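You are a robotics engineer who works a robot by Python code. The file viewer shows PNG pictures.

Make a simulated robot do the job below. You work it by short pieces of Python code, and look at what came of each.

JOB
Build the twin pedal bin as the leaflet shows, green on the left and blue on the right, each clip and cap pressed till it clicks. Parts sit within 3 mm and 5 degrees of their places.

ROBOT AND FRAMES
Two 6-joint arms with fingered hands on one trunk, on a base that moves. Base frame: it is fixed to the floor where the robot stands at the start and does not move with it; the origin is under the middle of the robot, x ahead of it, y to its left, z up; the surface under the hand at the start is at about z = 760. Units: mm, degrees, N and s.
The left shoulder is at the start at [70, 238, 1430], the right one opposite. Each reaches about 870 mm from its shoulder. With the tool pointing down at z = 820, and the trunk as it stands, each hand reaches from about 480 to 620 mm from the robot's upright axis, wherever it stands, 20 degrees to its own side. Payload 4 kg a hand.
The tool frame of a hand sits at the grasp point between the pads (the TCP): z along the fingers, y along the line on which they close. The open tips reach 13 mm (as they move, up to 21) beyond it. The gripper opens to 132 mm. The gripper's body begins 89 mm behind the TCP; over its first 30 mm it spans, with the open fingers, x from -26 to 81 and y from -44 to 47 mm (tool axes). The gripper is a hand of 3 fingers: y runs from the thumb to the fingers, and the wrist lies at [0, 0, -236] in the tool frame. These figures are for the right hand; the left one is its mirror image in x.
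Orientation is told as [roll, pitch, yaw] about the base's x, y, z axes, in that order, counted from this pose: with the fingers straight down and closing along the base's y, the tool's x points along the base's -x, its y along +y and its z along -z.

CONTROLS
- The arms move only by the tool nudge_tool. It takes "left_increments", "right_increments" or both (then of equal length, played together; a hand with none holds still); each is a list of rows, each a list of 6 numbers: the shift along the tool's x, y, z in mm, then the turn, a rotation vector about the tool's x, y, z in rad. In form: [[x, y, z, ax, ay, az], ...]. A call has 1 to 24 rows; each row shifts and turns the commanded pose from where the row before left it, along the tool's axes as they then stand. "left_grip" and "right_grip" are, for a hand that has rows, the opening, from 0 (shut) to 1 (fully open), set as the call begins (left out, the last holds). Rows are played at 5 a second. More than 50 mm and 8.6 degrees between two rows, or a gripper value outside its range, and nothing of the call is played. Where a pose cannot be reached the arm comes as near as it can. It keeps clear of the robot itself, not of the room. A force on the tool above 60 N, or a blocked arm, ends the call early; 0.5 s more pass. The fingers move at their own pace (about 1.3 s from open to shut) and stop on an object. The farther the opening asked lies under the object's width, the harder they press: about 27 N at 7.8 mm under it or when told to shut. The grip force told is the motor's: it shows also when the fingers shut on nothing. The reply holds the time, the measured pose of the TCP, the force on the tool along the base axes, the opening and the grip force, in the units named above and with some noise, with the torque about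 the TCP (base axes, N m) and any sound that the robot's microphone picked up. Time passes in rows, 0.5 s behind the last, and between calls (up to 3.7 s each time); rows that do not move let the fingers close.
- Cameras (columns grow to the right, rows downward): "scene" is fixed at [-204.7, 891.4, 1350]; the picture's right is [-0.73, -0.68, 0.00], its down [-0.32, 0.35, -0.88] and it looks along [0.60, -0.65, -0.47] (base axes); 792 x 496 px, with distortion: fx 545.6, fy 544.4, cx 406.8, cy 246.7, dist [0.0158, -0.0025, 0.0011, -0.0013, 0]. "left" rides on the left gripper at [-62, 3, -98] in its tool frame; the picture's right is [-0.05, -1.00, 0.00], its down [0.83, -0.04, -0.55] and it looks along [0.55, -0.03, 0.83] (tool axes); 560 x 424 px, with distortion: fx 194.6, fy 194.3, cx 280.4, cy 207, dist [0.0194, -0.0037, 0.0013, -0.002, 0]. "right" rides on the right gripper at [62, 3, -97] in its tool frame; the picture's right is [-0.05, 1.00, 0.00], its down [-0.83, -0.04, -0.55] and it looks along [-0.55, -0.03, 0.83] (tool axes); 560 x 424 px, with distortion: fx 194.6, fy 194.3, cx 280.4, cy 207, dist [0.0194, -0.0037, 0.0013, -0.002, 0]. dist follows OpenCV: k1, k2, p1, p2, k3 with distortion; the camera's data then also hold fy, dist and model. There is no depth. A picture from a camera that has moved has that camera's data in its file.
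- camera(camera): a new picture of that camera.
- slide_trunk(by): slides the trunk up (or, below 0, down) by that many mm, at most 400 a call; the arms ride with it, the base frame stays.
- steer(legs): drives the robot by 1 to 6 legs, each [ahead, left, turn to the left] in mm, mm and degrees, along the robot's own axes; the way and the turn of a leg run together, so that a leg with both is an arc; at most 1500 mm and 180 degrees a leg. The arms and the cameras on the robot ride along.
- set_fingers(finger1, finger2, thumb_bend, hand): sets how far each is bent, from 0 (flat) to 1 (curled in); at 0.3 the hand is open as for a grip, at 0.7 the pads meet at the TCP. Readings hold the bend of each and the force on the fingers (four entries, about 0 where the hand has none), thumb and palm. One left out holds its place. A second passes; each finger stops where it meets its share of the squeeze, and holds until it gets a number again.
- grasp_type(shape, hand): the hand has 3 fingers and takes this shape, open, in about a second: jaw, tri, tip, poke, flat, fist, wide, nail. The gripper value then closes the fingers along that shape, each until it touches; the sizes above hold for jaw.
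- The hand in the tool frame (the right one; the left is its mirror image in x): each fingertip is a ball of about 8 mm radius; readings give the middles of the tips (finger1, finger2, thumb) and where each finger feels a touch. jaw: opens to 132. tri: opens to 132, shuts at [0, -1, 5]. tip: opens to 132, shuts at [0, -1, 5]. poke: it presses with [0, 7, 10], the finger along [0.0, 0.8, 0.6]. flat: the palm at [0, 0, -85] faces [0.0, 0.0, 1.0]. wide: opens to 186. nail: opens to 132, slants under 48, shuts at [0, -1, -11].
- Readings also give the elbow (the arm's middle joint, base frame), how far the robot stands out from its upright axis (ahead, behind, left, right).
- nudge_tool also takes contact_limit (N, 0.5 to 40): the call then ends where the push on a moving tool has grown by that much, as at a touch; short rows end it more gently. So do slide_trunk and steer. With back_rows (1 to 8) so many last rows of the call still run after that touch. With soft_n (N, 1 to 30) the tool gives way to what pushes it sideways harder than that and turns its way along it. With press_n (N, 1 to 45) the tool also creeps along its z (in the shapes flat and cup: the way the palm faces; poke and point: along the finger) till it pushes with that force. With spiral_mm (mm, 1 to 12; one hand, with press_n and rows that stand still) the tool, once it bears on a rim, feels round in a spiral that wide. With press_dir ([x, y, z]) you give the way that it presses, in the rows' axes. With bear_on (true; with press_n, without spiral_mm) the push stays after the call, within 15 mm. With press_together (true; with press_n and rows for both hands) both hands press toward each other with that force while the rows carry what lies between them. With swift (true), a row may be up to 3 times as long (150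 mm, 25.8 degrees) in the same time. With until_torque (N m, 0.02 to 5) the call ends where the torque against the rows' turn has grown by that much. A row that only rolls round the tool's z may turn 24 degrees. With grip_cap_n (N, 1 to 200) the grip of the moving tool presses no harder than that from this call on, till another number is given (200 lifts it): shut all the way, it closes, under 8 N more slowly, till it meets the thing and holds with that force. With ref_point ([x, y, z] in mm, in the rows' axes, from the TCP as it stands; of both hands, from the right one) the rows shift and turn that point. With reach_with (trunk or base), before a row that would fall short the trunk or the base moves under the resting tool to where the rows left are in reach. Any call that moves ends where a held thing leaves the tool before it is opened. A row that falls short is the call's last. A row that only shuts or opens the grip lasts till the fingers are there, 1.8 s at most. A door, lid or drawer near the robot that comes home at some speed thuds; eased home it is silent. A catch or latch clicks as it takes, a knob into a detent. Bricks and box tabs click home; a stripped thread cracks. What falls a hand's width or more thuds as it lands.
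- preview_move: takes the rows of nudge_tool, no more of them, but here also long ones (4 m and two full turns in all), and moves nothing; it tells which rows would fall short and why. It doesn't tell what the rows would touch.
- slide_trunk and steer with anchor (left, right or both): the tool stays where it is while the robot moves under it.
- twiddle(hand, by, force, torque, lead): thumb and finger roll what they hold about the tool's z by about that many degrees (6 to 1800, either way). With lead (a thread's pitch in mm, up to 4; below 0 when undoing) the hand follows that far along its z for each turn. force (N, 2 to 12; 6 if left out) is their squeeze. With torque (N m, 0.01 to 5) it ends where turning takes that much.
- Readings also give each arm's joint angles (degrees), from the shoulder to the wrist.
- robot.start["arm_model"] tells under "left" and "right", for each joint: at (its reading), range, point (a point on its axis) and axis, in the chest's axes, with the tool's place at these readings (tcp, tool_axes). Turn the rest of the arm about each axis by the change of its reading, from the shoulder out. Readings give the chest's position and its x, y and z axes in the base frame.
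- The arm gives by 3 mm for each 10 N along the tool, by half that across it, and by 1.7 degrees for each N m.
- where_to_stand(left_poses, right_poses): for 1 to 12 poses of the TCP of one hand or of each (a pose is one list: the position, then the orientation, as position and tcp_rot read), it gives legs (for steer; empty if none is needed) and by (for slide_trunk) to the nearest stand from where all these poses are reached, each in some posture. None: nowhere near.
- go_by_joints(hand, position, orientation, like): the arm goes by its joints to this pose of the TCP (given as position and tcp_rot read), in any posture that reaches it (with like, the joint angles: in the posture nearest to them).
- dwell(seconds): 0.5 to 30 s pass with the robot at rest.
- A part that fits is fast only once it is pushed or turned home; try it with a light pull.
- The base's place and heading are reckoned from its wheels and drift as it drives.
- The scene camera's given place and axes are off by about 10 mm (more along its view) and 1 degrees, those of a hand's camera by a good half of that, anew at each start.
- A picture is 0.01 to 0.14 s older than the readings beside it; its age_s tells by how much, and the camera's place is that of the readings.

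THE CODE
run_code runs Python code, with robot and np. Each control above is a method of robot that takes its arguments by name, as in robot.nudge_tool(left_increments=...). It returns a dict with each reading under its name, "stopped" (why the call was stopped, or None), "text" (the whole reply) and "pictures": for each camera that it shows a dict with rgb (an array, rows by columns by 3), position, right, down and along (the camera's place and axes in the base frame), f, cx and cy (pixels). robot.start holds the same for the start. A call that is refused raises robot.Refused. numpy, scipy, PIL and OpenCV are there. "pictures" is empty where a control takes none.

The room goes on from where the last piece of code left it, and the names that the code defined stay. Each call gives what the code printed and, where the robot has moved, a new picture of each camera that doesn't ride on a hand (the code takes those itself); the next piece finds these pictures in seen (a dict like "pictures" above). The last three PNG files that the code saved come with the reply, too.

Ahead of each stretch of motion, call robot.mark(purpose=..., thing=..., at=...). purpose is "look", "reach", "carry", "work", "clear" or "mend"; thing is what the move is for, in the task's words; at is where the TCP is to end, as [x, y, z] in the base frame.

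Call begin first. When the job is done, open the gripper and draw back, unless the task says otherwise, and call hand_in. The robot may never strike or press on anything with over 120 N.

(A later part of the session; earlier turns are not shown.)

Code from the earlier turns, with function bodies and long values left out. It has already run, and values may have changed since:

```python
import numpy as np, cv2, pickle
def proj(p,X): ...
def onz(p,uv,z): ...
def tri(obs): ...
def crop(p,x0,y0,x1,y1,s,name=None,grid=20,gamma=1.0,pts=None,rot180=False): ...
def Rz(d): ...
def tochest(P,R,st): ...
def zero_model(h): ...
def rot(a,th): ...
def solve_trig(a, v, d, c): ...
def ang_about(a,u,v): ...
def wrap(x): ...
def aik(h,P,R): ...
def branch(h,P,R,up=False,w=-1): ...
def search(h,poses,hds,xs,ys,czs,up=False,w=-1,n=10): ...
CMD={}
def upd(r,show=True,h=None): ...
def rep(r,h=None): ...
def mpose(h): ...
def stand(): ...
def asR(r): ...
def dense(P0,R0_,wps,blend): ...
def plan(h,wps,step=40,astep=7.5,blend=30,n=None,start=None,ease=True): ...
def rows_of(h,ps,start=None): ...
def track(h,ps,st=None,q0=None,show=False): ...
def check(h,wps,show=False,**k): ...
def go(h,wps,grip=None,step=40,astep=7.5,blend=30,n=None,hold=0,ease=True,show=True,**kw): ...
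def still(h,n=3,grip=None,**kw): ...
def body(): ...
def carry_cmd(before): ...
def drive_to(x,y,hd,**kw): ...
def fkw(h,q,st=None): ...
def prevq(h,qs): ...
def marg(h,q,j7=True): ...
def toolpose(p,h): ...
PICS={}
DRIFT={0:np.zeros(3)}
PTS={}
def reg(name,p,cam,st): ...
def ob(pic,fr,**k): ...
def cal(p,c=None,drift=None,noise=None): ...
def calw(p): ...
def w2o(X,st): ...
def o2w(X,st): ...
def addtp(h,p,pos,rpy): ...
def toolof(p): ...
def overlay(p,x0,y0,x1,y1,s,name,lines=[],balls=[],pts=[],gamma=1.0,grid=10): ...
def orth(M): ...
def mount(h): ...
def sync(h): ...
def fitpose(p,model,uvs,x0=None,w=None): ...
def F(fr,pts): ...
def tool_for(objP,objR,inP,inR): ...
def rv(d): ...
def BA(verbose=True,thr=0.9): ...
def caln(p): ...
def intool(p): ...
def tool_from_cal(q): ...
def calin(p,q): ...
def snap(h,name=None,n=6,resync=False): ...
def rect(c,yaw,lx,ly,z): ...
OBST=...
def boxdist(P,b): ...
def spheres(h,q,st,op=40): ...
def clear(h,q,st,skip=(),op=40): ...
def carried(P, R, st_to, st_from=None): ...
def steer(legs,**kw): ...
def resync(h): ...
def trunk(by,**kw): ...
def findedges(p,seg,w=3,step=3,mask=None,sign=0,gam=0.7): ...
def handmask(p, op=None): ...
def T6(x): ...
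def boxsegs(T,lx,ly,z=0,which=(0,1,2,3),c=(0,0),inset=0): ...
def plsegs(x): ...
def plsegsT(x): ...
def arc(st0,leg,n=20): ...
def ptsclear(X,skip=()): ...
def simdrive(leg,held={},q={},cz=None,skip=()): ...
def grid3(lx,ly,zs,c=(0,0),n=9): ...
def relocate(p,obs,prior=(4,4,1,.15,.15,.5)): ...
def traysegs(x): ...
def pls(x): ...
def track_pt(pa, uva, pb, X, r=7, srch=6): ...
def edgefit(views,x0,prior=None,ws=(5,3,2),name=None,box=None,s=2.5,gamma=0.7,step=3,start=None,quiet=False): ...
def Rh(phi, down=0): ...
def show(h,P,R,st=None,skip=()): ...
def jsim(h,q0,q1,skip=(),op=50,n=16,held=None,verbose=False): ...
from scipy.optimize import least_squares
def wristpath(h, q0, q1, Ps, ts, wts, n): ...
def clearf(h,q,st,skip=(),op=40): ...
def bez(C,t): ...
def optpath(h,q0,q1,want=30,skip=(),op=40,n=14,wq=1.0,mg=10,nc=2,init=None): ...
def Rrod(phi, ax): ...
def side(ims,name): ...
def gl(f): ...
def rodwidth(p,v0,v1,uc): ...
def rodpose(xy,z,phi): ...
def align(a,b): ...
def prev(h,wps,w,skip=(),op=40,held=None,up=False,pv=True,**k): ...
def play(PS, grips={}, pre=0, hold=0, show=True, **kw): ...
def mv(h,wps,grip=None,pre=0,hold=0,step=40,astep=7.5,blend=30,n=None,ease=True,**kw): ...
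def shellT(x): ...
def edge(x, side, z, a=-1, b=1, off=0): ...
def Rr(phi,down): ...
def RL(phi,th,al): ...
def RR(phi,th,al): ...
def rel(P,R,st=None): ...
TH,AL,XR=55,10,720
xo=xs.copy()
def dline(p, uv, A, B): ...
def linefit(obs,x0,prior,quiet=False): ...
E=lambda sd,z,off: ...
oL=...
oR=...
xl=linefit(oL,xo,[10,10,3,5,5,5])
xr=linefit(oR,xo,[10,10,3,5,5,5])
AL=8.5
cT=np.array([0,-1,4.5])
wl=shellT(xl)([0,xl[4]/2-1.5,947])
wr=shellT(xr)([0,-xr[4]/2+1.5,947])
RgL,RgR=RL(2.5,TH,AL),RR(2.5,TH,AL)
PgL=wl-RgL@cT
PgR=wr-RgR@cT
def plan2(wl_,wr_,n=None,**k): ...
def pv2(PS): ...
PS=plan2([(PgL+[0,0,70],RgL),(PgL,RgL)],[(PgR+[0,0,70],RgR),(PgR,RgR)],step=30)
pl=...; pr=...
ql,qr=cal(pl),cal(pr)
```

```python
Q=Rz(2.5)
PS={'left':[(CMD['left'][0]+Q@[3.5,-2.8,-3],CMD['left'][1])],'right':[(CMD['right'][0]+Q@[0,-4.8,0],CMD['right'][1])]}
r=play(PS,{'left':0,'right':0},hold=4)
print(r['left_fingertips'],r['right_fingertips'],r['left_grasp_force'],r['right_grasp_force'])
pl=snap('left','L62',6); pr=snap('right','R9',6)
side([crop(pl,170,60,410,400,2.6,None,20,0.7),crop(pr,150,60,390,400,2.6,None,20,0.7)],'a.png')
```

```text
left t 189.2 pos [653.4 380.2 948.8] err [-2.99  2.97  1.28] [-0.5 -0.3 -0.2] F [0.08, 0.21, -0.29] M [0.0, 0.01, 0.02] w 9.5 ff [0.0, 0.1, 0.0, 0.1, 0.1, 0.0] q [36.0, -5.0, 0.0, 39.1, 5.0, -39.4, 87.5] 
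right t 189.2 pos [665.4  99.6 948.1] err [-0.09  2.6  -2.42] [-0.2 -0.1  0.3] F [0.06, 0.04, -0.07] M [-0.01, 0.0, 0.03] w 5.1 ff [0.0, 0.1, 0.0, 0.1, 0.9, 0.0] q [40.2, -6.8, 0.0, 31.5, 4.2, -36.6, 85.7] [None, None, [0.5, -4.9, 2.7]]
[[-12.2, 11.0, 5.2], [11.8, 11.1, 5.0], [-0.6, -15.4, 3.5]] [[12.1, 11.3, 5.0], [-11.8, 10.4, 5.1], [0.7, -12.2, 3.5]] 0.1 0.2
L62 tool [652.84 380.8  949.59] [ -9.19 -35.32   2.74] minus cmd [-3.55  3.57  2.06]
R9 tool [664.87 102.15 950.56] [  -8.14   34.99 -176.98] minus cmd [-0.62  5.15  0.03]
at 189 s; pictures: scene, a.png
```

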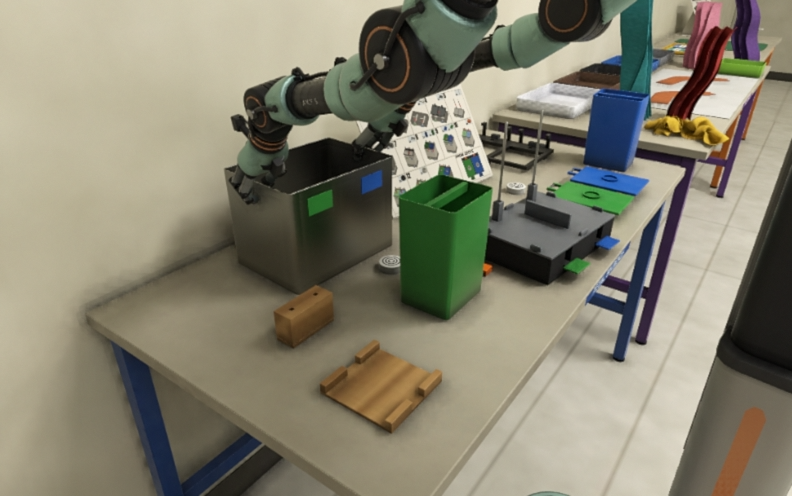

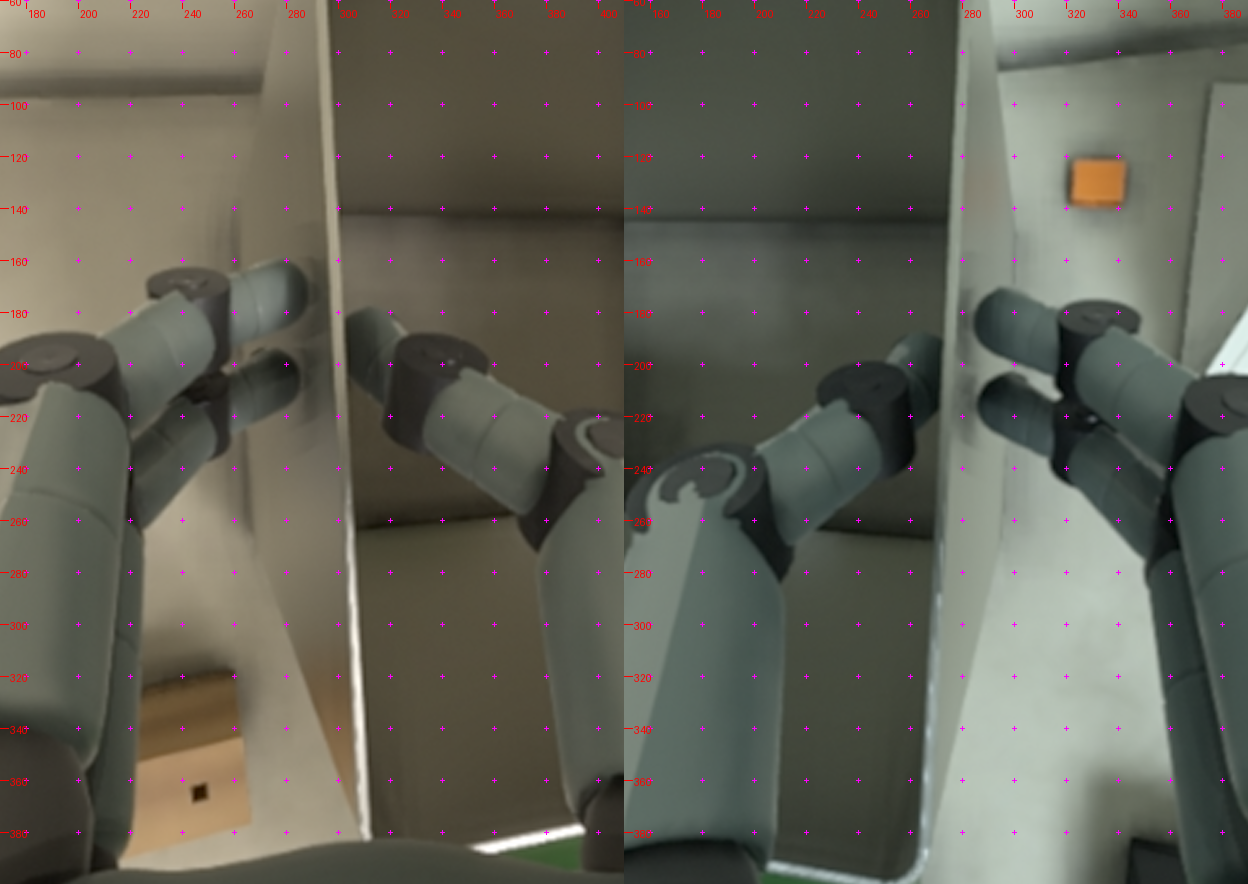

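```python
r=play({'left':[CMD['left']],'right':[CMD['right']]},{},hold=2)
print(r['left_fingertips'],r['right_fingertips'],r['left_grasp_force'],r['right_grasp_force'])
pl=snap('left','L62',6); pr=snap('right','R9',6)
side([crop(pl,230,140,350,260,6,None,20,0.7),crop(pr,220,140,340,260,6,None,20,0.7)],'a.png')
```

```text
left t 191.1 pos [652.3 379.3 949.1] err [-4.09  2.07  1.58] [-0.4 -0.1 -0.1] F [0.0, 1.07, -0.08] M [0.03, -0.02, 0.01] w 0.0 ff [12.7, 12.5, 0.1, 0.0, 24.4, 0.1] q [36.0, -5.1, 0.0, 39.0, 4.4, -39.4, 87.9] [[-11.2, -0.3, 4.8], [11.6, -0.1, 5.6], [-0.3, -3.8, 2.3]]
right t 191.1 pos [664.2  99.  949.3] err [-1.29  2.   -1.22] [-0.3 -0.   0.3] F [0.23, 1.02, -0.01] M [-0.05, 0.0, -0.05] w 0.5 ff [11.6, 11.0, 0.1, 0.0, 24.1, 0.0] q [39.8, -6.9, 0.0, 32.1, 3.9, -36.9, 85.9] [[11.7, 1.5, 5.1], [-10.9, 0.5, 5.3], [-0.8, -3.2, 3.5]]
[[-11.0, 5.6, 5.2], [12.6, 5.2, 4.9], [0.3, -9.6, 3.1]] [[12.0, 6.5, 3.7], [-11.8, 6.2, 4.7], [0.3, -8.4, 4.4]] 26.5 26.6
L62 tool [653.31 379.21 948.87] [ -8.81 -35.06   2.59] minus cmd [-3.07  1.97  1.34]
R9 tool [665.04  99.39 948.73] [  -8.04   34.96 -176.98] minus cmd [-0.45  2.39 -1.79]
at 191 s; pictures: scene, a.png
```

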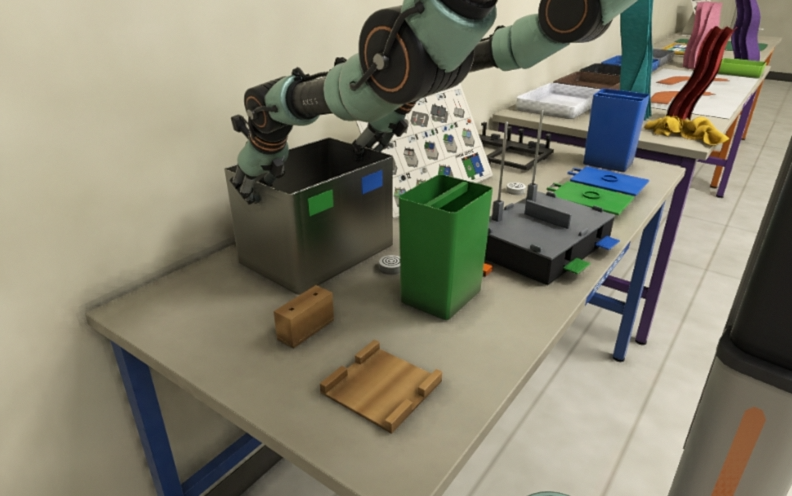

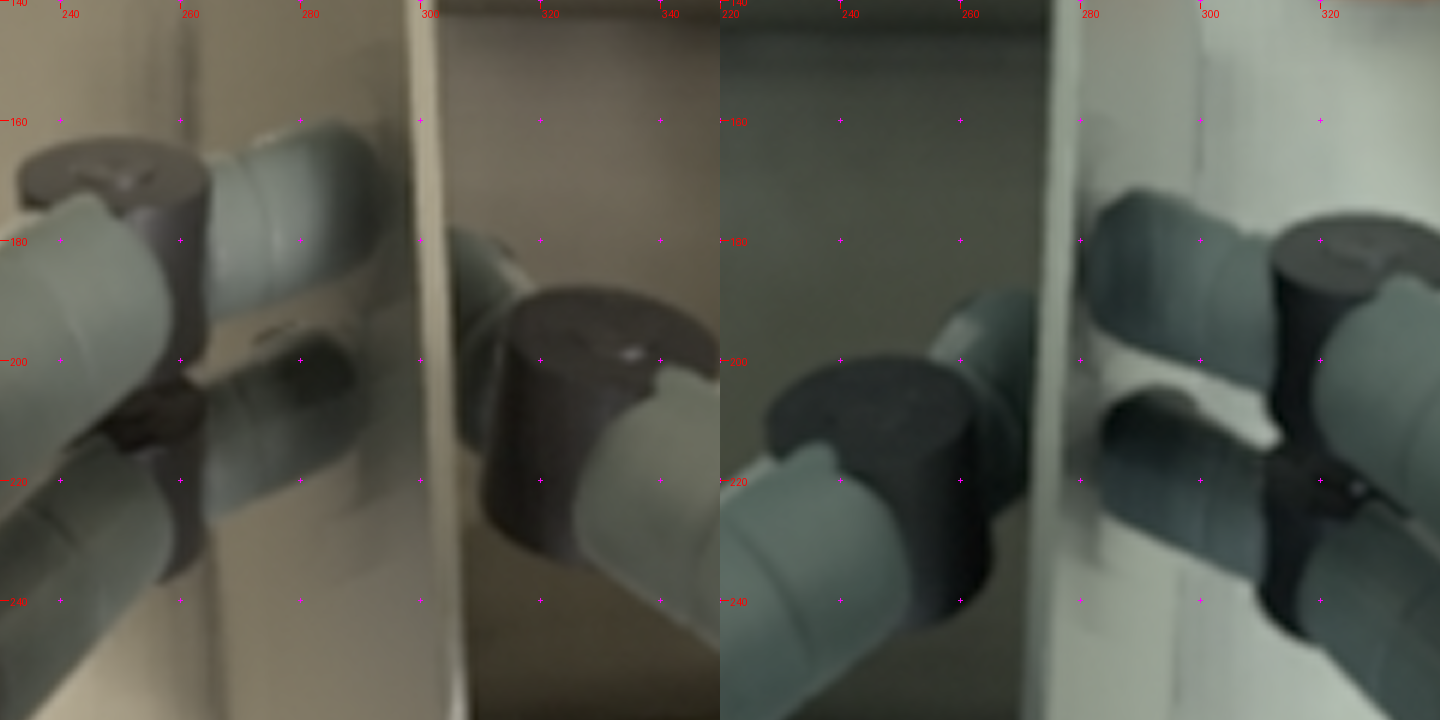

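```python
def both(d,Q=None,c=None,**k):
    out=[]
    for h in ('left','right'):
        P,R=CMD[h]
        if Q is not None: P=Q@(P-c)+c; R=Q@R
        out.append([(P+np.array(d,float),R)])
    return plan2(*out,**k)
robot.mark(purpose='carry',thing='steel shell',at=(CMD['left'][0]+[0,0,305]).round().tolist())
r=play(both([0,0,30],step=9),{},hold=2)
pl=snap('left','L63',6); pr=snap('right','R10',6)
side([crop(PICS[k],270,300,400,400,5,None,20,0.7) for k in ('L62','L63')],'a.png')
```

```text
left t 193.2 pos [654.5 379.  980.4] err [-1.89  1.77  2.88] [-0.3 -0.1 -0. ] F [-0.02, -0.93, -3.81] M [0.06, -0.01, 0.06] w 0.0 ff [12.3, 12.3, 0.0, 0.1, 25.0, 0.0] q [32.9, -5.5, 0.0, 50.0, 3.3, -47.4, 88.8] [[-12.1, -0.2, 5.6], [12.2, -0.9, 5.6], [0.5, -2.6, 3.7]]
right t 193.2 pos [664.3  99.4 980. ] err [-1.19  2.4  -0.52] [-0.4 -0.   0.2] F [-0.15, 0.46, -3.87] M [-0.05, -0.01, -0.02] w 0.5 ff [12.0, 11.3, 0.0, 0.0, 23.5, 0.0] q [35.7, -7.4, 0.0, 45.2, 2.4, -45.9, 86.8] [[11.8, 0.6, 4.6], [-11.8, 1.3, 5.0], [0.2, -2.6, 3.1]]
L63 tool [651.88 382.66 981.17] [ -8.78 -35.19   2.61] minus cmd [-4.5   5.43  3.65]
R10 tool [664.41  99.88 980.23] [  -8.04   34.91 -176.92] minus cmd [-1.09  2.88 -0.3 ]
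at 193 s; pictures: scene, a.png
```

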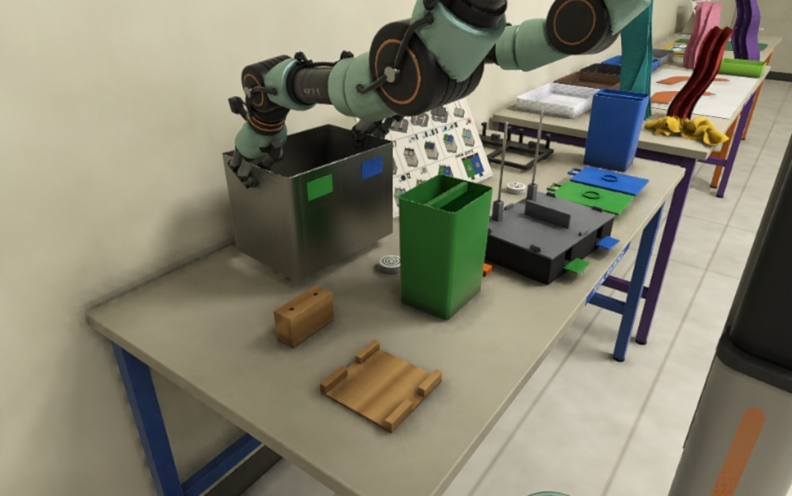

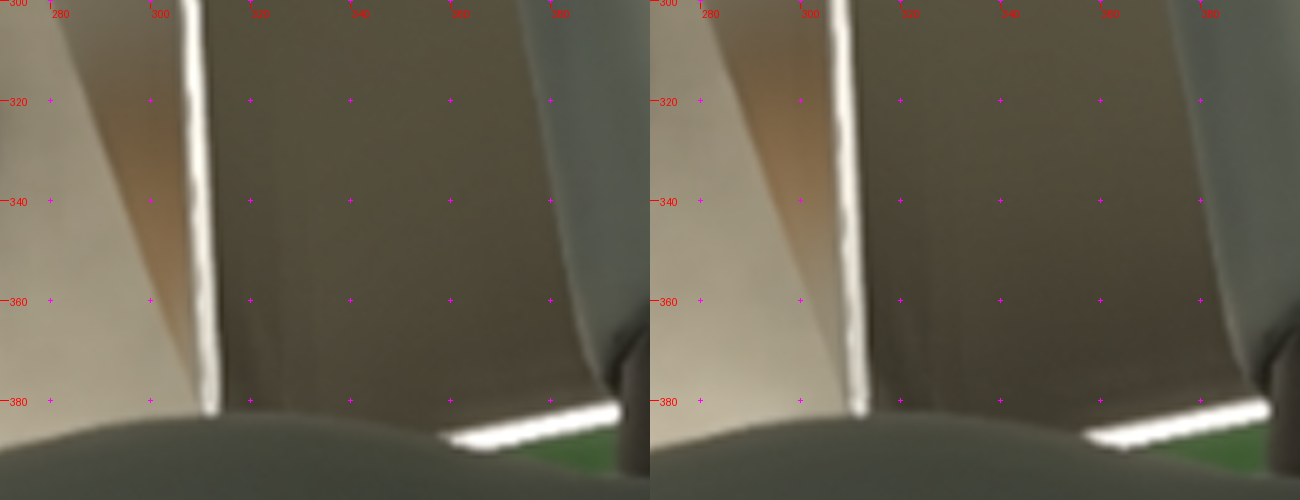

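```python
def fitdrift(obs,d0,prior=(8,8,1)):
    # obs: (pic, landmark, uv); returns the drift that makes them agree
    d0=np.array(d0,float)
    f=lambda d:np.concatenate([proj(cal(p,None,d),PTS[n] if isinstance(n,str) else np.array(n,float))[0]-uv for p,n,uv in obs])
    s=least_squares(lambda d:np.r_[f(d)/0.7,(d-d0)/np.array(prior)],d0,loss='soft_l1'); print('drift',s.x,f(s.x).round(1).tolist()); return s.x
DRIFT[5]=fitdrift([(PICS['L60'],'capL',(331,266)),(PICS['L60'],'hole1',(213.4,304)),(PICS['L60'],'hole2',(240.7,297.6)),(PICS['L60'],'capR',(499.5,237.3)),(PICS['R7'],'capL',(263.7,272.5)),(PICS['R7'],'capR',(531.5,291.3))],DRIFT[4])
print('plate by stand 4',o2w([316.7+2.3,-129.5+0.2,0],4),-1.7+DRIFT[4][2])
PS=both([0,-16,275],step=32)
if pv2(PS):
    r=play(PS,{},hold=1)
    for h in ('left','right'): print(marg(h,np.array(r[h+'_joint angles'])))
```

```text
drift [-1.92 -0.71  0.38] [0.0, -0.6, -0.9, 0.7, -0.8, 0.1, 0.9, -0.1, 0.5, -0.5, 0.6, 0.2]
plate by stand 4 [ 319.17 -123.82    0.  ] -0.8099999999999999
10 every row is in reach
left fingertips at the last pose, as now bent (base frame): [[665.0, 369.0, 1257.0], [646.0, 368.0, 1243.0], [654.0, 355.0, 1253.0]]
right fingertips at the last pose, as now bent (base frame): [[678.0, 80.0, 1258.0], [658.0, 79.0, 1245.0], [666.0, 93.0, 1253.0]]
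left t 195.6 pos [ 654.   364.5 1255.2] err [-2.39  3.27  2.68] [-0.2 -0.2  0.1] F [0.1, 3.5, -3.3] M [0.07, 0.0, 0.08] w 0.0 ff [13.2, 13.2, 0.0, 0.1, 23.6, 0.1] q [43.0, -10.1, 0.0, 84.1, -2.2, -91.4, 92.6] [[-12.0, 0.2, 6.5], [11.7, -0.7, 6.1], [0.3, -3.3, 3.0]]
right t 195.6 pos [ 664.5   85.  1255. ] err [-0.99  4.   -0.52] [-0.4 -0.   0.2] F [0.9, -3.1, -3.9] M [-0.07, 0.02, -0.05] w 0.4 ff [12.9, 13.0, 0.0, 0.0, 23.0, 0.0] q [44.4, -8.6, 0.0, 81.9, 0.6, -91.1, 89.8] [[11.1, 0.5, 5.3], [-11.3, 1.2, 5.6], [-0.3, -3.3, 2.8]]
12.280000000000005
14.4
at 196 s; pictures: scene
```

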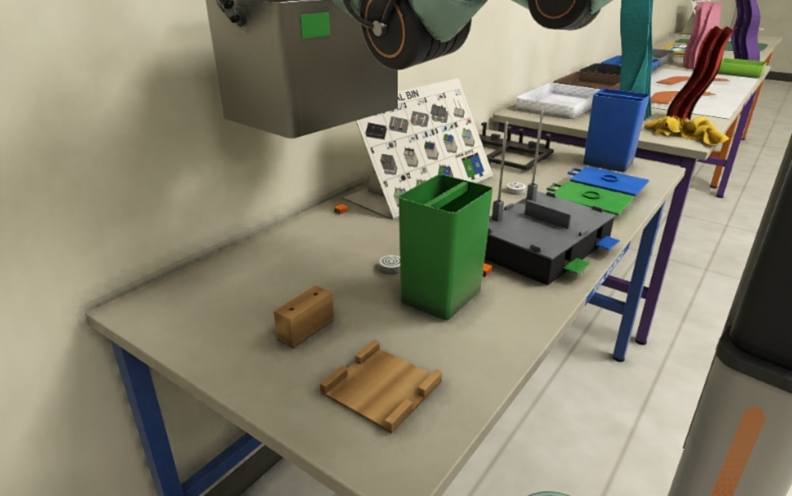

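```python
st=stand(); cs=np.array([661.5,227.5,0]); relc=Rz(-st[2])@(cs-[st[0],st[1],0]); rely=2.5-st[2]
tb=w2o([319.3,-124,0],5); hd=-0.7-DRIFT[5][2]-rely; tg=tb-Rz(hd)@relc
leg=drive_to(tg[0],tg[1],hd); print(relc,rely,tg,hd,leg)
del OBST['shell']
simdrive(leg)
robot.mark(purpose='carry',thing='steel shell',at=[313,13,1255])
r=steer([leg]); ST=6; DRIFT[6]=DRIFT[5].copy()
pl=snap('left','L64',8); pr=snap('right','R11',8)
crop(pl,140,60,500,400,3.4,'a.png',20,0.7); crop(pr,60,60,420,400,3.4,'b.png',20,0.7);
```

```text
[722.76   1.63   0.  ] 1.4 [-400.92  -93.65    0.  ] -2.4799175544929026 [-336.17288111627033, -309.76801935886874, -3.5799175544929085]
{'left': (167, 'wall', 'dist'), 'right': (194, 'wall', 'dist')}
time: 199.0 | left_position: [324.8, 11.9, 1257.3] | left_tcp_rot: [-8.7, -35.2, -1.2] | left_force: [-0.2, 2.8, -3.8] | left_moment: [0.1, 0.0, 0.06] | left_gripper_width: 0.0 | left_grasp_force: 26.7 | left_finger forces: [13.2, 13.1, 0.0, 0.0, 23.4, 0.0] | left_fingertips: [[-11.0, 5.6, 5.2], [12.6, 5.2, 4.9], [0.3, -9.6, 3.1]] | left_touch: [[-11.4, -0.1, 6.3], [11.2, 0.1, 6.2], [-0.1, -3.2, 3.6]] | left_joint angles: [42.9, -10.1, 0.0, 84.3, -2.2, -91.5, 92.5] | right_position: [318.2, -269.2, 1256.0] | right_tcp_rot: [-8.1, 35.1, 179.1] | right_force: [0.8, -3.2, -2.9] | right_moment: [-0.06, 0.0, -0.03] | right_gripper_width: 0.4 | right_grasp_force: 27.2 | right_finger forces: [13.6, 13.7, 0.1, 0.1, 24.3, 0.0] | right_fingertips: [[12.0, 6.5, 3.7], [-11.8, 6.2, 4.7], [-0.4, -7.4, 3.1]] | right_touch: [[11.6, 1.6, 4.6], [-10.6, 1.1, 5.5], [0.0, -1.8, 3.5]] | right_joint angles: [44.3, -8.6, 0.0, 81.9, 0.7, -91.1, 89.8] | robot x, y, heading: [-398.5, -90.9, -2.7] | chest position: [-390.0, -93.4, 1492.2]
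   left meas-cmd [-2.5   1.44  4.78] [-0.17 -0.2  -0.02]
   right meas-cmd [0.39 0.56 0.48] [-0.33 -0.09  0.17]
L64 tool [ 325.35   12.86 1256.45] [ -8.71 -35.16  -1.18] minus cmd [-1.95  2.4   3.93]
R11 tool [ 319.62 -267.15 1257.63] [ -7.99  35.05 179.26] minus cmd [1.81 2.61 2.1 ]
at 199 s; pictures: scene, a.png, b.png
```

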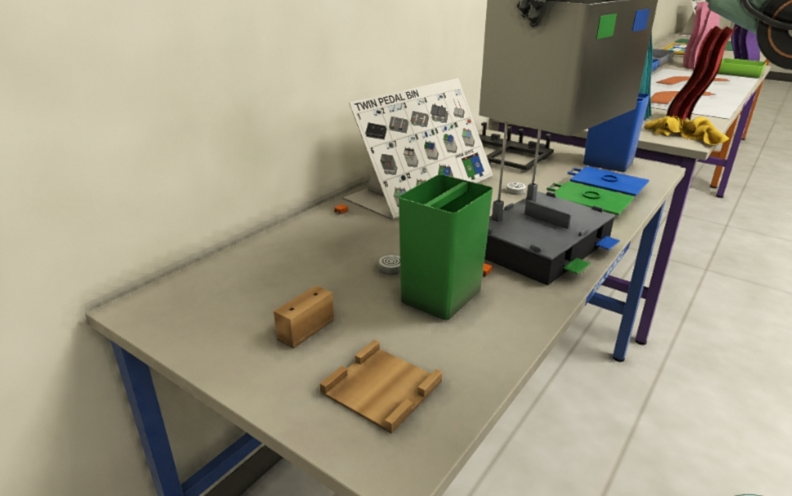

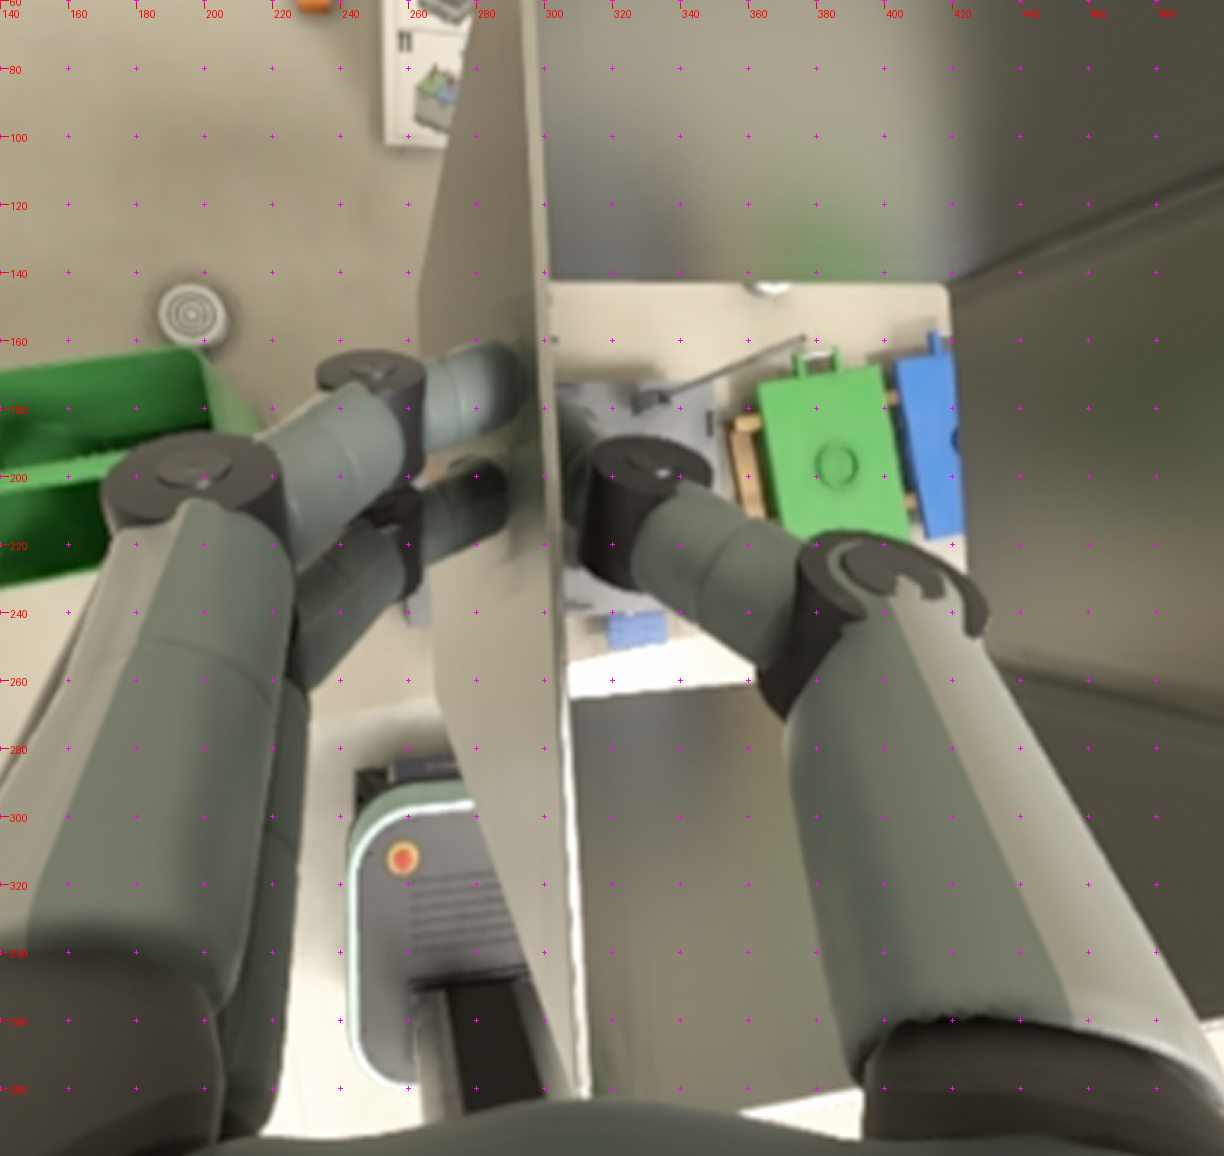

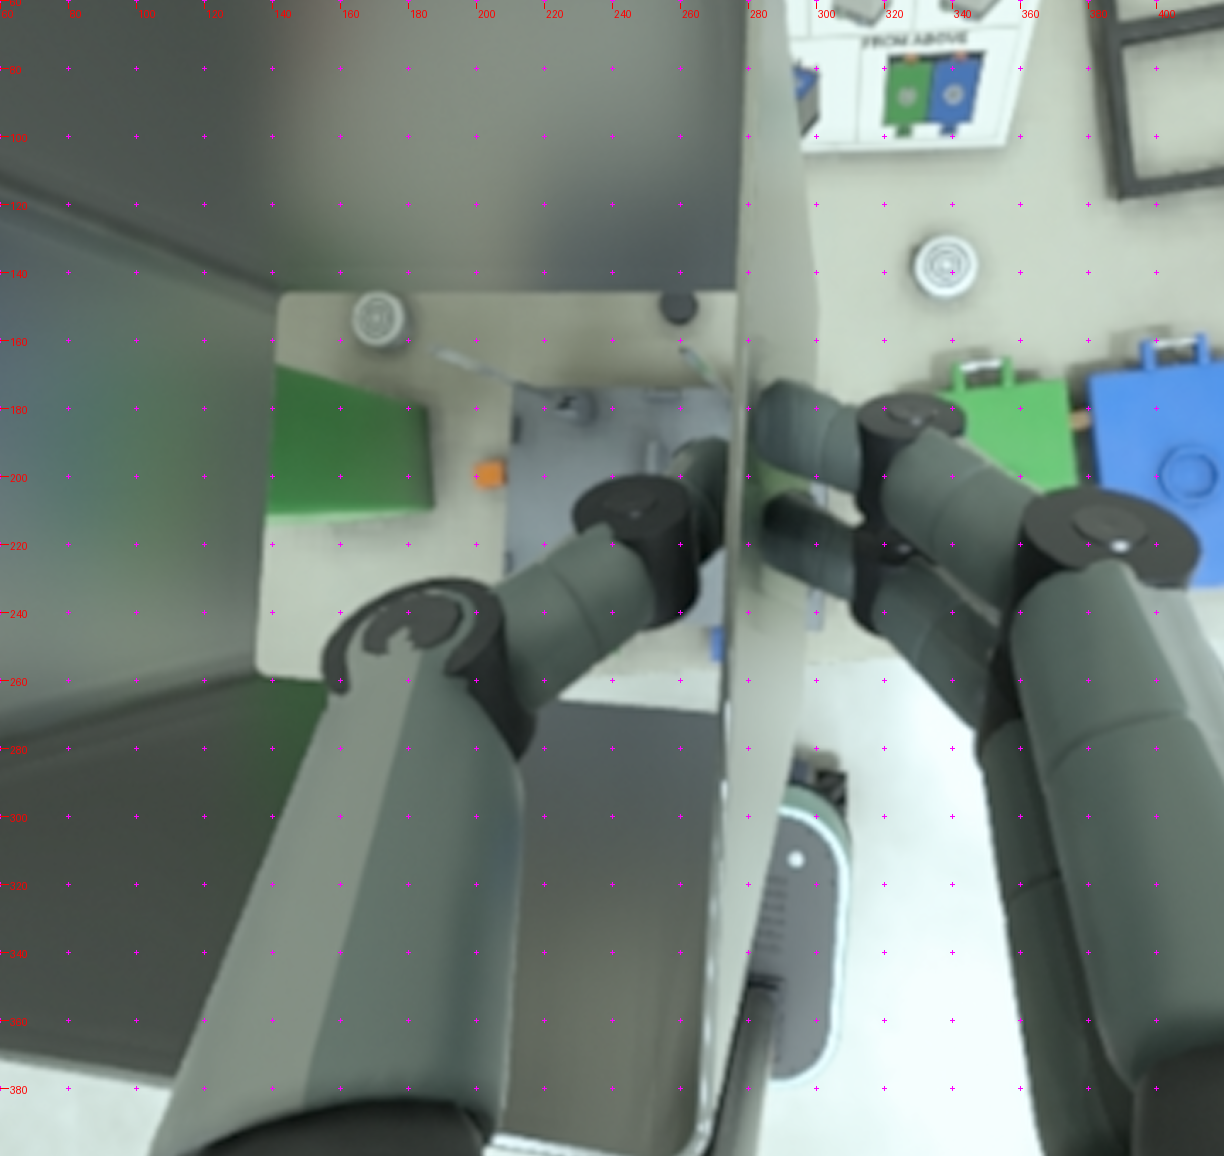

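```python
ql,qr=cal(pl),cal(pr)
print('rodL',tri([(ql,(303,160)),(qr,(189,164))]),'rodR',tri([(ql,(376.3,159.5)),(qr,(261,162.7))]))
zb=1067
def sh(sd,off=3,z=None,a=-1,b=1): return lambda x:edge(np.r_[x[:3],200,280],sd,x[3] if z is None else z,a,b,off=off)
def pt(sd,a=-1,b=1): return lambda x:edge(np.r_[x[:3],200,279.5],sd,823,a,b)
x0=[321,-128,-1.2,zb]
sL=linefit([(ql,sh('B'),[(310,142.3),(410,143)]),(ql,sh('R'),[(419.5,150),(423,210)]),(ql,sh('F'),[(310,265),(358,261)])],x0,[10,10,3,5])
sR=linefit([(qr,sh('B'),[(150,145.7),(270,145.3)]),(qr,sh('L'),[(140.3,160),(135.5,245)]),(qr,sh('F'),[(145,259),(230,266.3),(268,269.3)])],x0,[10,10,3,5])
bL=linefit([(ql,pt('B'),[(305,172.5),(345,172.5)]),(ql,pt('R'),[(350.5,180),(353,205)]),(ql,pt('F'),[(310,241.5),(340,240),(263,244)]),(ql,pt('L'),[(260,238)])],x0[:3],[10,10,3])
bR=linefit([(qr,pt('B'),[(220,173.8),(265,173.8)]),(qr,pt('L'),[(210,182),(208,228)]),(qr,pt('F'),[(270,244),(299,245)]),(qr,pt('R'),[(301.5,240)])],x0[:3],[10,10,3])
print(bL-sL[:3],bR-sR[:3])
```

```text
rodL (array([ 400.8 ,  -61.14, 1040.55]), [0.4, 0.3]) rodR (array([ 398.73, -199.13, 1044.46]), [0.8, 0.9])
fit [ 322.8  -123.2    -1.39 1072.03] +- [0.41 1.52 0.31 1.29] res [0.0, 0.1, 0.1, -0.1, 0.1, -0.2]
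fit [ 324.5  -129.49   -1.12 1074.59] +- [0.37 1.3  0.21 1.15] res [-0.0, 0.2, -0.1, 0.1, 0.2, -0.3, -0.1]
fit [ 320.46 -129.21   -2.12] +- [0.67 1.05 0.38] res [0.2, 0.1, -0.7, 0.7, -0.1, -0.3, 0.2, 0.0]
fit [ 323.4  -125.61   -0.5 ] +- [0.79 0.9  0.4 ] res [0.0, 0.3, -0.0, -0.1, -0.5, 0.1, 0.1]
[-2.34 -6.01 -0.73] [-1.1   3.88  0.62]
at 199 s; pictures: none, as the robot has not moved
```

```python
PS=both([-1.7,-1.2,-222],step=26)
if pv2(PS):
    robot.mark(purpose='carry',thing='steel shell',at=[323,11,1012])
    r=play(PS,{},hold=2)
    pl=snap('left','L65',8); pr=snap('right','R12',8); s=snap('scene','S8',8)
    crop(pl,240,120,440,290,6,'a.png',10,0.6); crop(pr,120,120,320,290,6,'b.png',10,0.6); crop(s,470,170,630,290,7,'c.png',10,0.7)
```

```text
10 every row is in reach
left fingertips at the last pose, as now bent (base frame): [[338.0, 14.0, 1036.0], [319.0, 14.0, 1023.0], [326.0, 1.0, 1033.0]]
right fingertips at the last pose, as now bent (base frame): [[330.0, -276.0, 1036.0], [311.0, -276.0, 1023.0], [319.0, -262.0, 1032.0]]
left t 201.5 pos [ 324.8    8.9 1034.7] err [-0.8  -0.36  4.18] [-0.2 -0.2 -0.1] F [0.2, -1.09, -4.31] M [0.05, 0.01, 0.06] w 0.0 ff [12.6, 12.2, 0.0, 0.0, 25.8, 0.1] q [31.0, -8.1, 0.0, 62.6, -0.2, -58.0, 90.8] [[-11.9, 0.3, 6.2], [12.3, -0.4, 5.9], [-0.4, -3.0, 2.8]]
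right t 201.5 pos [ 316.7 -272.3 1034.3] err [ 0.59 -1.34  0.78] [-0.2 -0.1  0.3] F [0.09, 1.13, -3.87] M [-0.08, -0.02, -0.04] w 0.4 ff [12.4, 12.4, 0.0, 0.1, 26.0, 0.0] q [32.8, -6.3, 0.0, 60.2, 3.4, -58.0, 86.4] [[12.1, 1.3, 5.8], [-10.5, 1.0, 4.3], [0.4, -2.1, 2.7]]
L65 tool [ 323.91   10.01 1034.51] [ -8.92 -35.16  -1.14] minus cmd [-1.69  0.76  3.98]
R12 tool [ 317.4  -270.11 1033.93] [ -8.01  34.98 179.23] minus cmd [1.28 0.85 0.4 ]
at 202 s; pictures: scene, a.png, b.png, c.png
```

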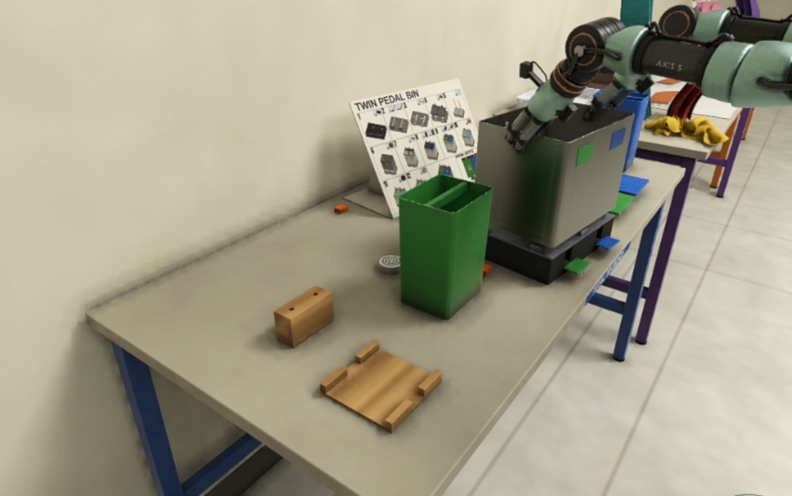

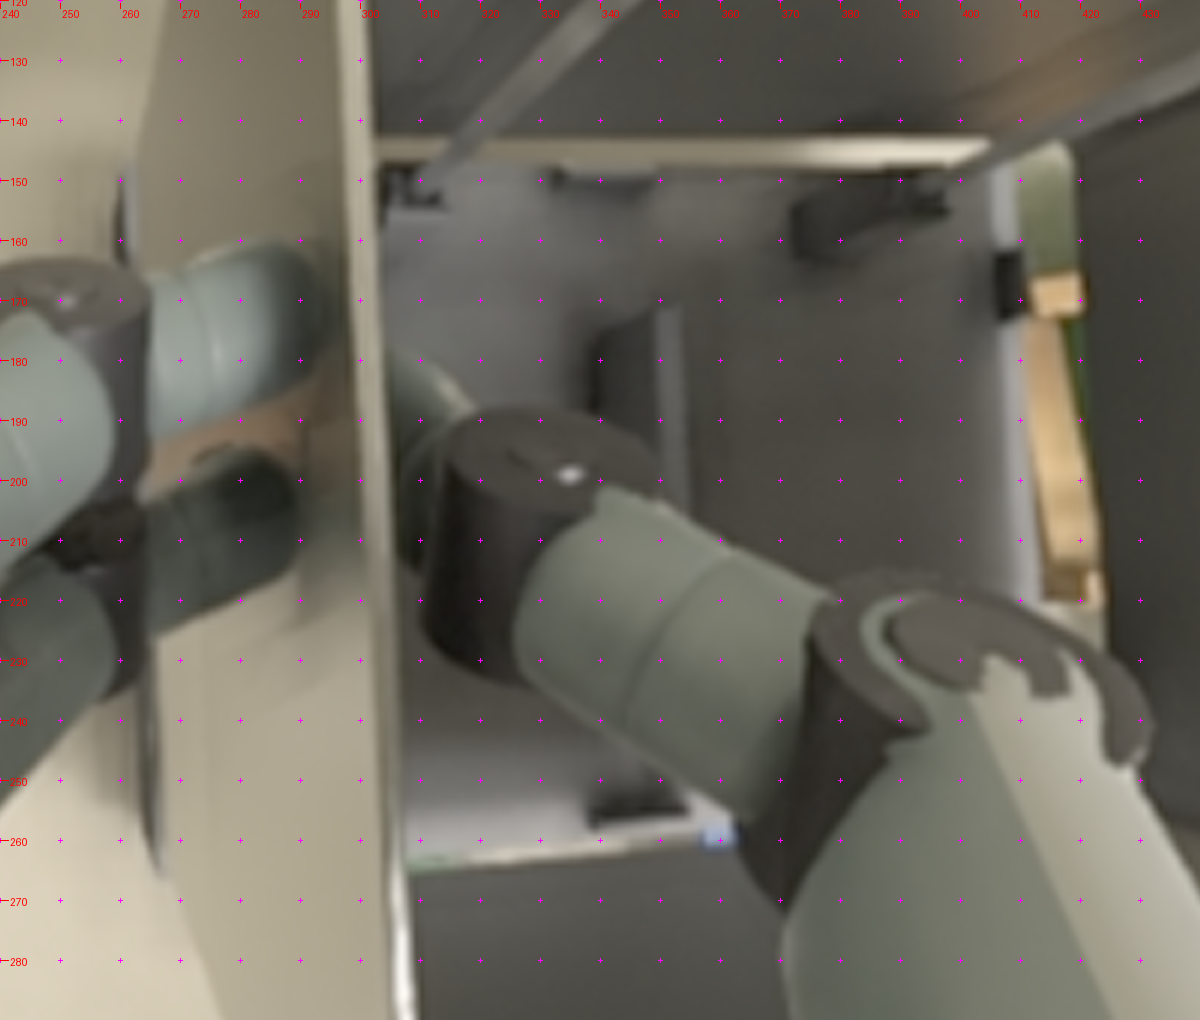

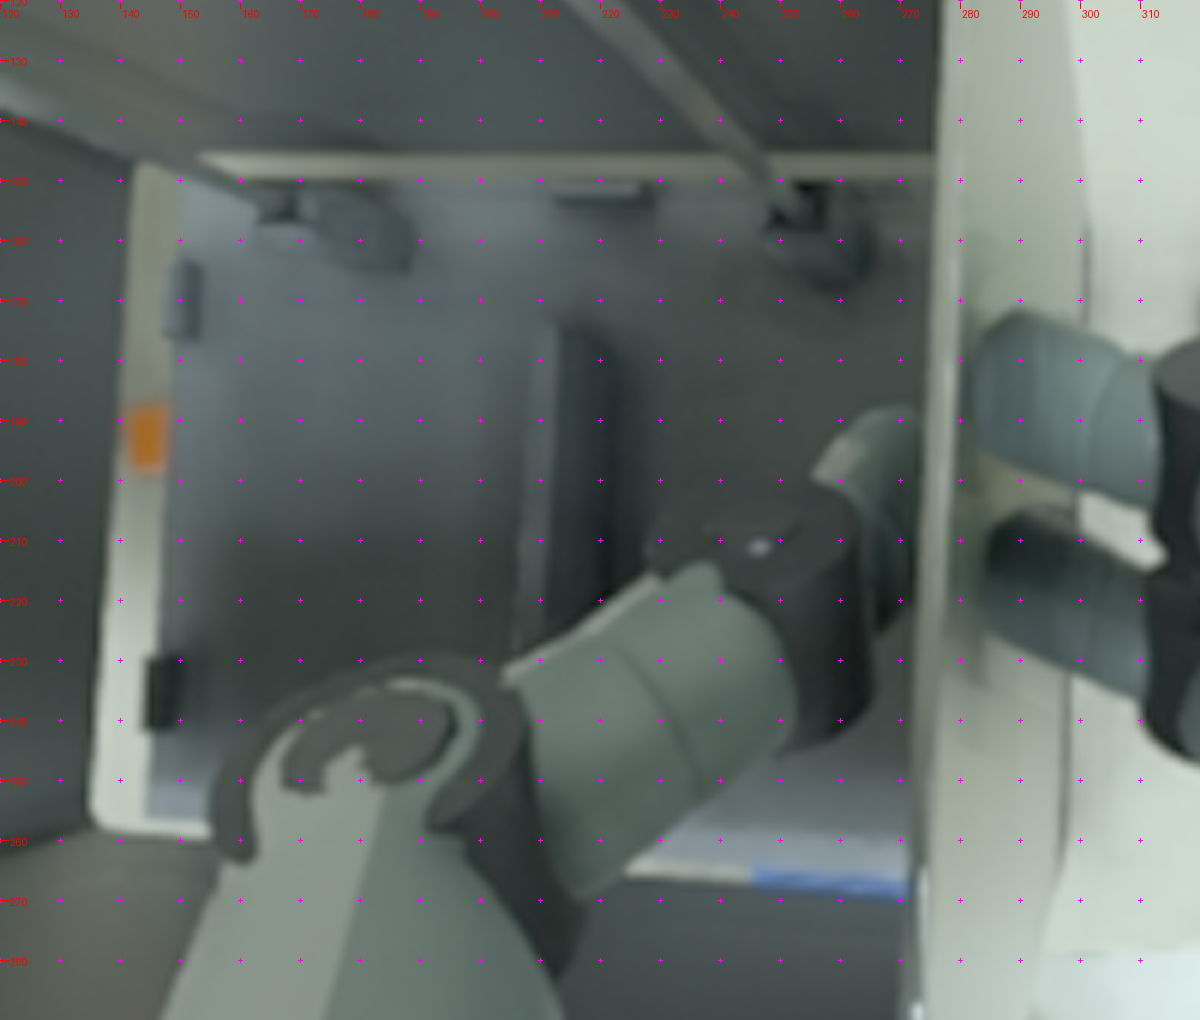

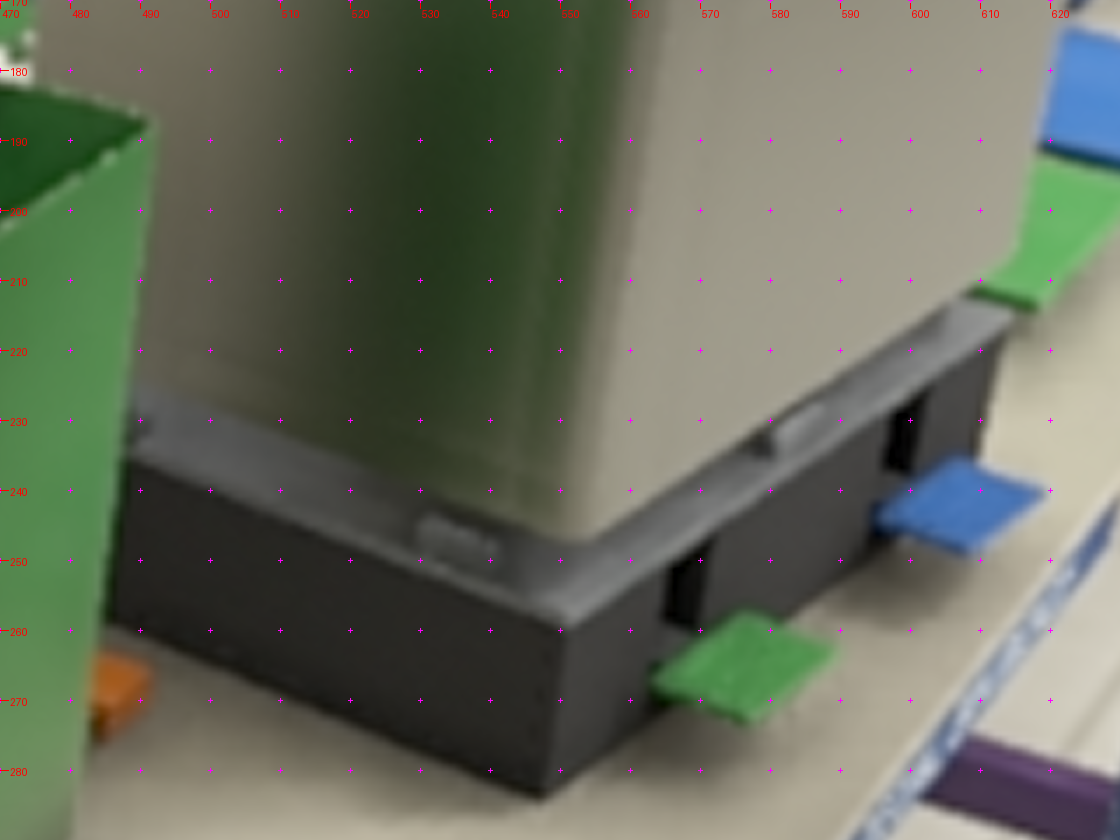

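```python
ql,qr=cal(pl),cal(pr)
# unknowns: shell in left frame (3), shell in right frame (3), plate minus shell (3), z, inner lx, ly, plate lx, ly
def S_(k,sd,off=0): return lambda x:edge(np.r_[x[3*k:3*k+3],x[10],x[11]],sd,x[9],off=off)
def P_(k,sd): return lambda x:edge(np.r_[x[3*k:3*k+3]+x[6:9],x[12],x[13]],sd,823)
obs=[(ql,S_(0,'B'),[(310,142.7),(400,143)]),(ql,S_(0,'R'),[(419.2,155),(423.5,220)]),(ql,S_(0,'F'),[(312,264.8),(355,261.6)]),(ql,S_(0,'L',-2.5),[(262.8,155),(267,260)]),
 (ql,P_(0,'B'),[(320,147.3),(390,148)]),(ql,P_(0,'R'),[(409.5,155),(413,215)]),(ql,P_(0,'F'),[(315,262.3),(355,259)]),(ql,P_(0,'L'),[(260.6,152),(263.8,240)]),
 (qr,S_(1,'B'),[(160,145.3),(270,145.5)]),(qr,S_(1,'L'),[(141.5,155),(135.2,250)]),(qr,S_(1,'F'),[(142,259.3),(228,266),(268,269.5)]),(qr,S_(1,'R',-2.5),[(301,165),(297,255)]),
 (qr,P_(1,'B'),[(165,149.8),(270,149.5)]),(qr,P_(1,'L'),[(150,157),(144,250)]),(qr,P_(1,'F'),[(148,256.7),(230,263),(268,266)])]
x=linefit(obs,[321,-128,-1.2,321,-128,-1.2,0,0,0,845.5,194,274,200,279.5],[10,10,3,10,10,3,10,10,3,3,3,3,2,2])
print(x[6:9])
```

```text
fit [ 320.67 -130.87   -1.63  322.29 -129.84   -1.2    -0.93    1.97    0.    845.42  197.85  276.48  199.48  280.91] +- [0.39 0.57 0.23 0.35 0.55 0.18 0.43 0.62 0.24 1.01 0.87 1.04 0.6  0.88] res [-0.3, 0.5, -0.7, -0.2, 0.5, -0.0, 0.3, 0.1, -0.1, -0.2, 0.1, 0.1, -0.1, -0.2, 0.3, -0.2, 0.2, -0.1, -0.0, -0.7, -0.4, -0.1, -0.1, 0.4, 0.3, -0.1, 0.4, 0.1, -0.4, -0.1, 0.1, 0.3]
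[-0.93  1.97  0.  ]
at 202 s; pictures: none, as the robot has not moved
```

```python
wl_=[(CMD['left'][0]+[-1.0,2.2,-7],CMD['left'][1]),(CMD['left'][0]+[-1.0,2.2,-28],CMD['left'][1])]
wr_=[(CMD['right'][0]+[-1.0,2.2,-7],CMD['right'][1]),(CMD['right'][0]+[-1.0,2.2,-28],CMD['right'][1])]
c0={h:CMD[h] for h in CMD}
r=play(plan2(wl_,wr_,step=4,blend=3,ease=False),{},hold=2,contact_limit=7)
pl=snap('left','L66',8); pr=snap('right','R13',8); s=snap('scene','S9',8)
side([crop(pl,240,120,440,290,4,None,10,0.5), crop(pr,120,120,320,290,4,None,10,0.5)],'a.png'); crop(s,470,170,630,290,7,'c.png',10,0.7);
```

```text
left t 203.8 pos [ 321.6   11.  1013. ] err [-3.   -0.46 10.48] [-0.2 -0.1 -0.2] F [-2.7, -0.6, -2.4] M [0.08, 0.01, 0.04] w 0.0 ff [13.0, 12.7, 0.0, 0.1, 26.9, 0.0] q [31.4, -7.6, 0.0, 57.9, 0.4, -53.9, 90.5] [[-12.1, 0.3, 5.5], [12.5, -0.8, 6.1], [0.5, -2.7, 1.4]]
right t 203.8 pos [ 315.3 -269.7 1013. ] err [ 0.19 -0.94  7.48] [-0.5 -0.2  0.1] F [-3.2, -1.4, -1.4] M [-0.05, -0.01, -0.04] w 0.4 ff [13.5, 14.0, 0.0, 0.0, 25.6, 0.0] q [33.2, -6.3, 0.0, 55.3, 3.3, -53.4, 86.2] [[11.3, 0.5, 4.6], [-11.1, 1.3, 5.1], [0.2, -1.4, 3.1]]
STOPPED stopped in row 9 (right hand): the force on the tool changed by as much as was asked; the commanded pose now lies on the row's line, as far along as the tool got
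HEARD snap, snap
L66 tool [ 322.7    11.17 1012.86] [ -8.77 -35.09  -1.17] minus cmd [ 0.55  0.09 -0.07]
R13 tool [ 315.53 -268.47 1012.53] [ -7.98  35.14 179.13] minus cmd [ 0.12  0.61 -0.23]
at 204 s; pictures: scene, a.png, c.png
```

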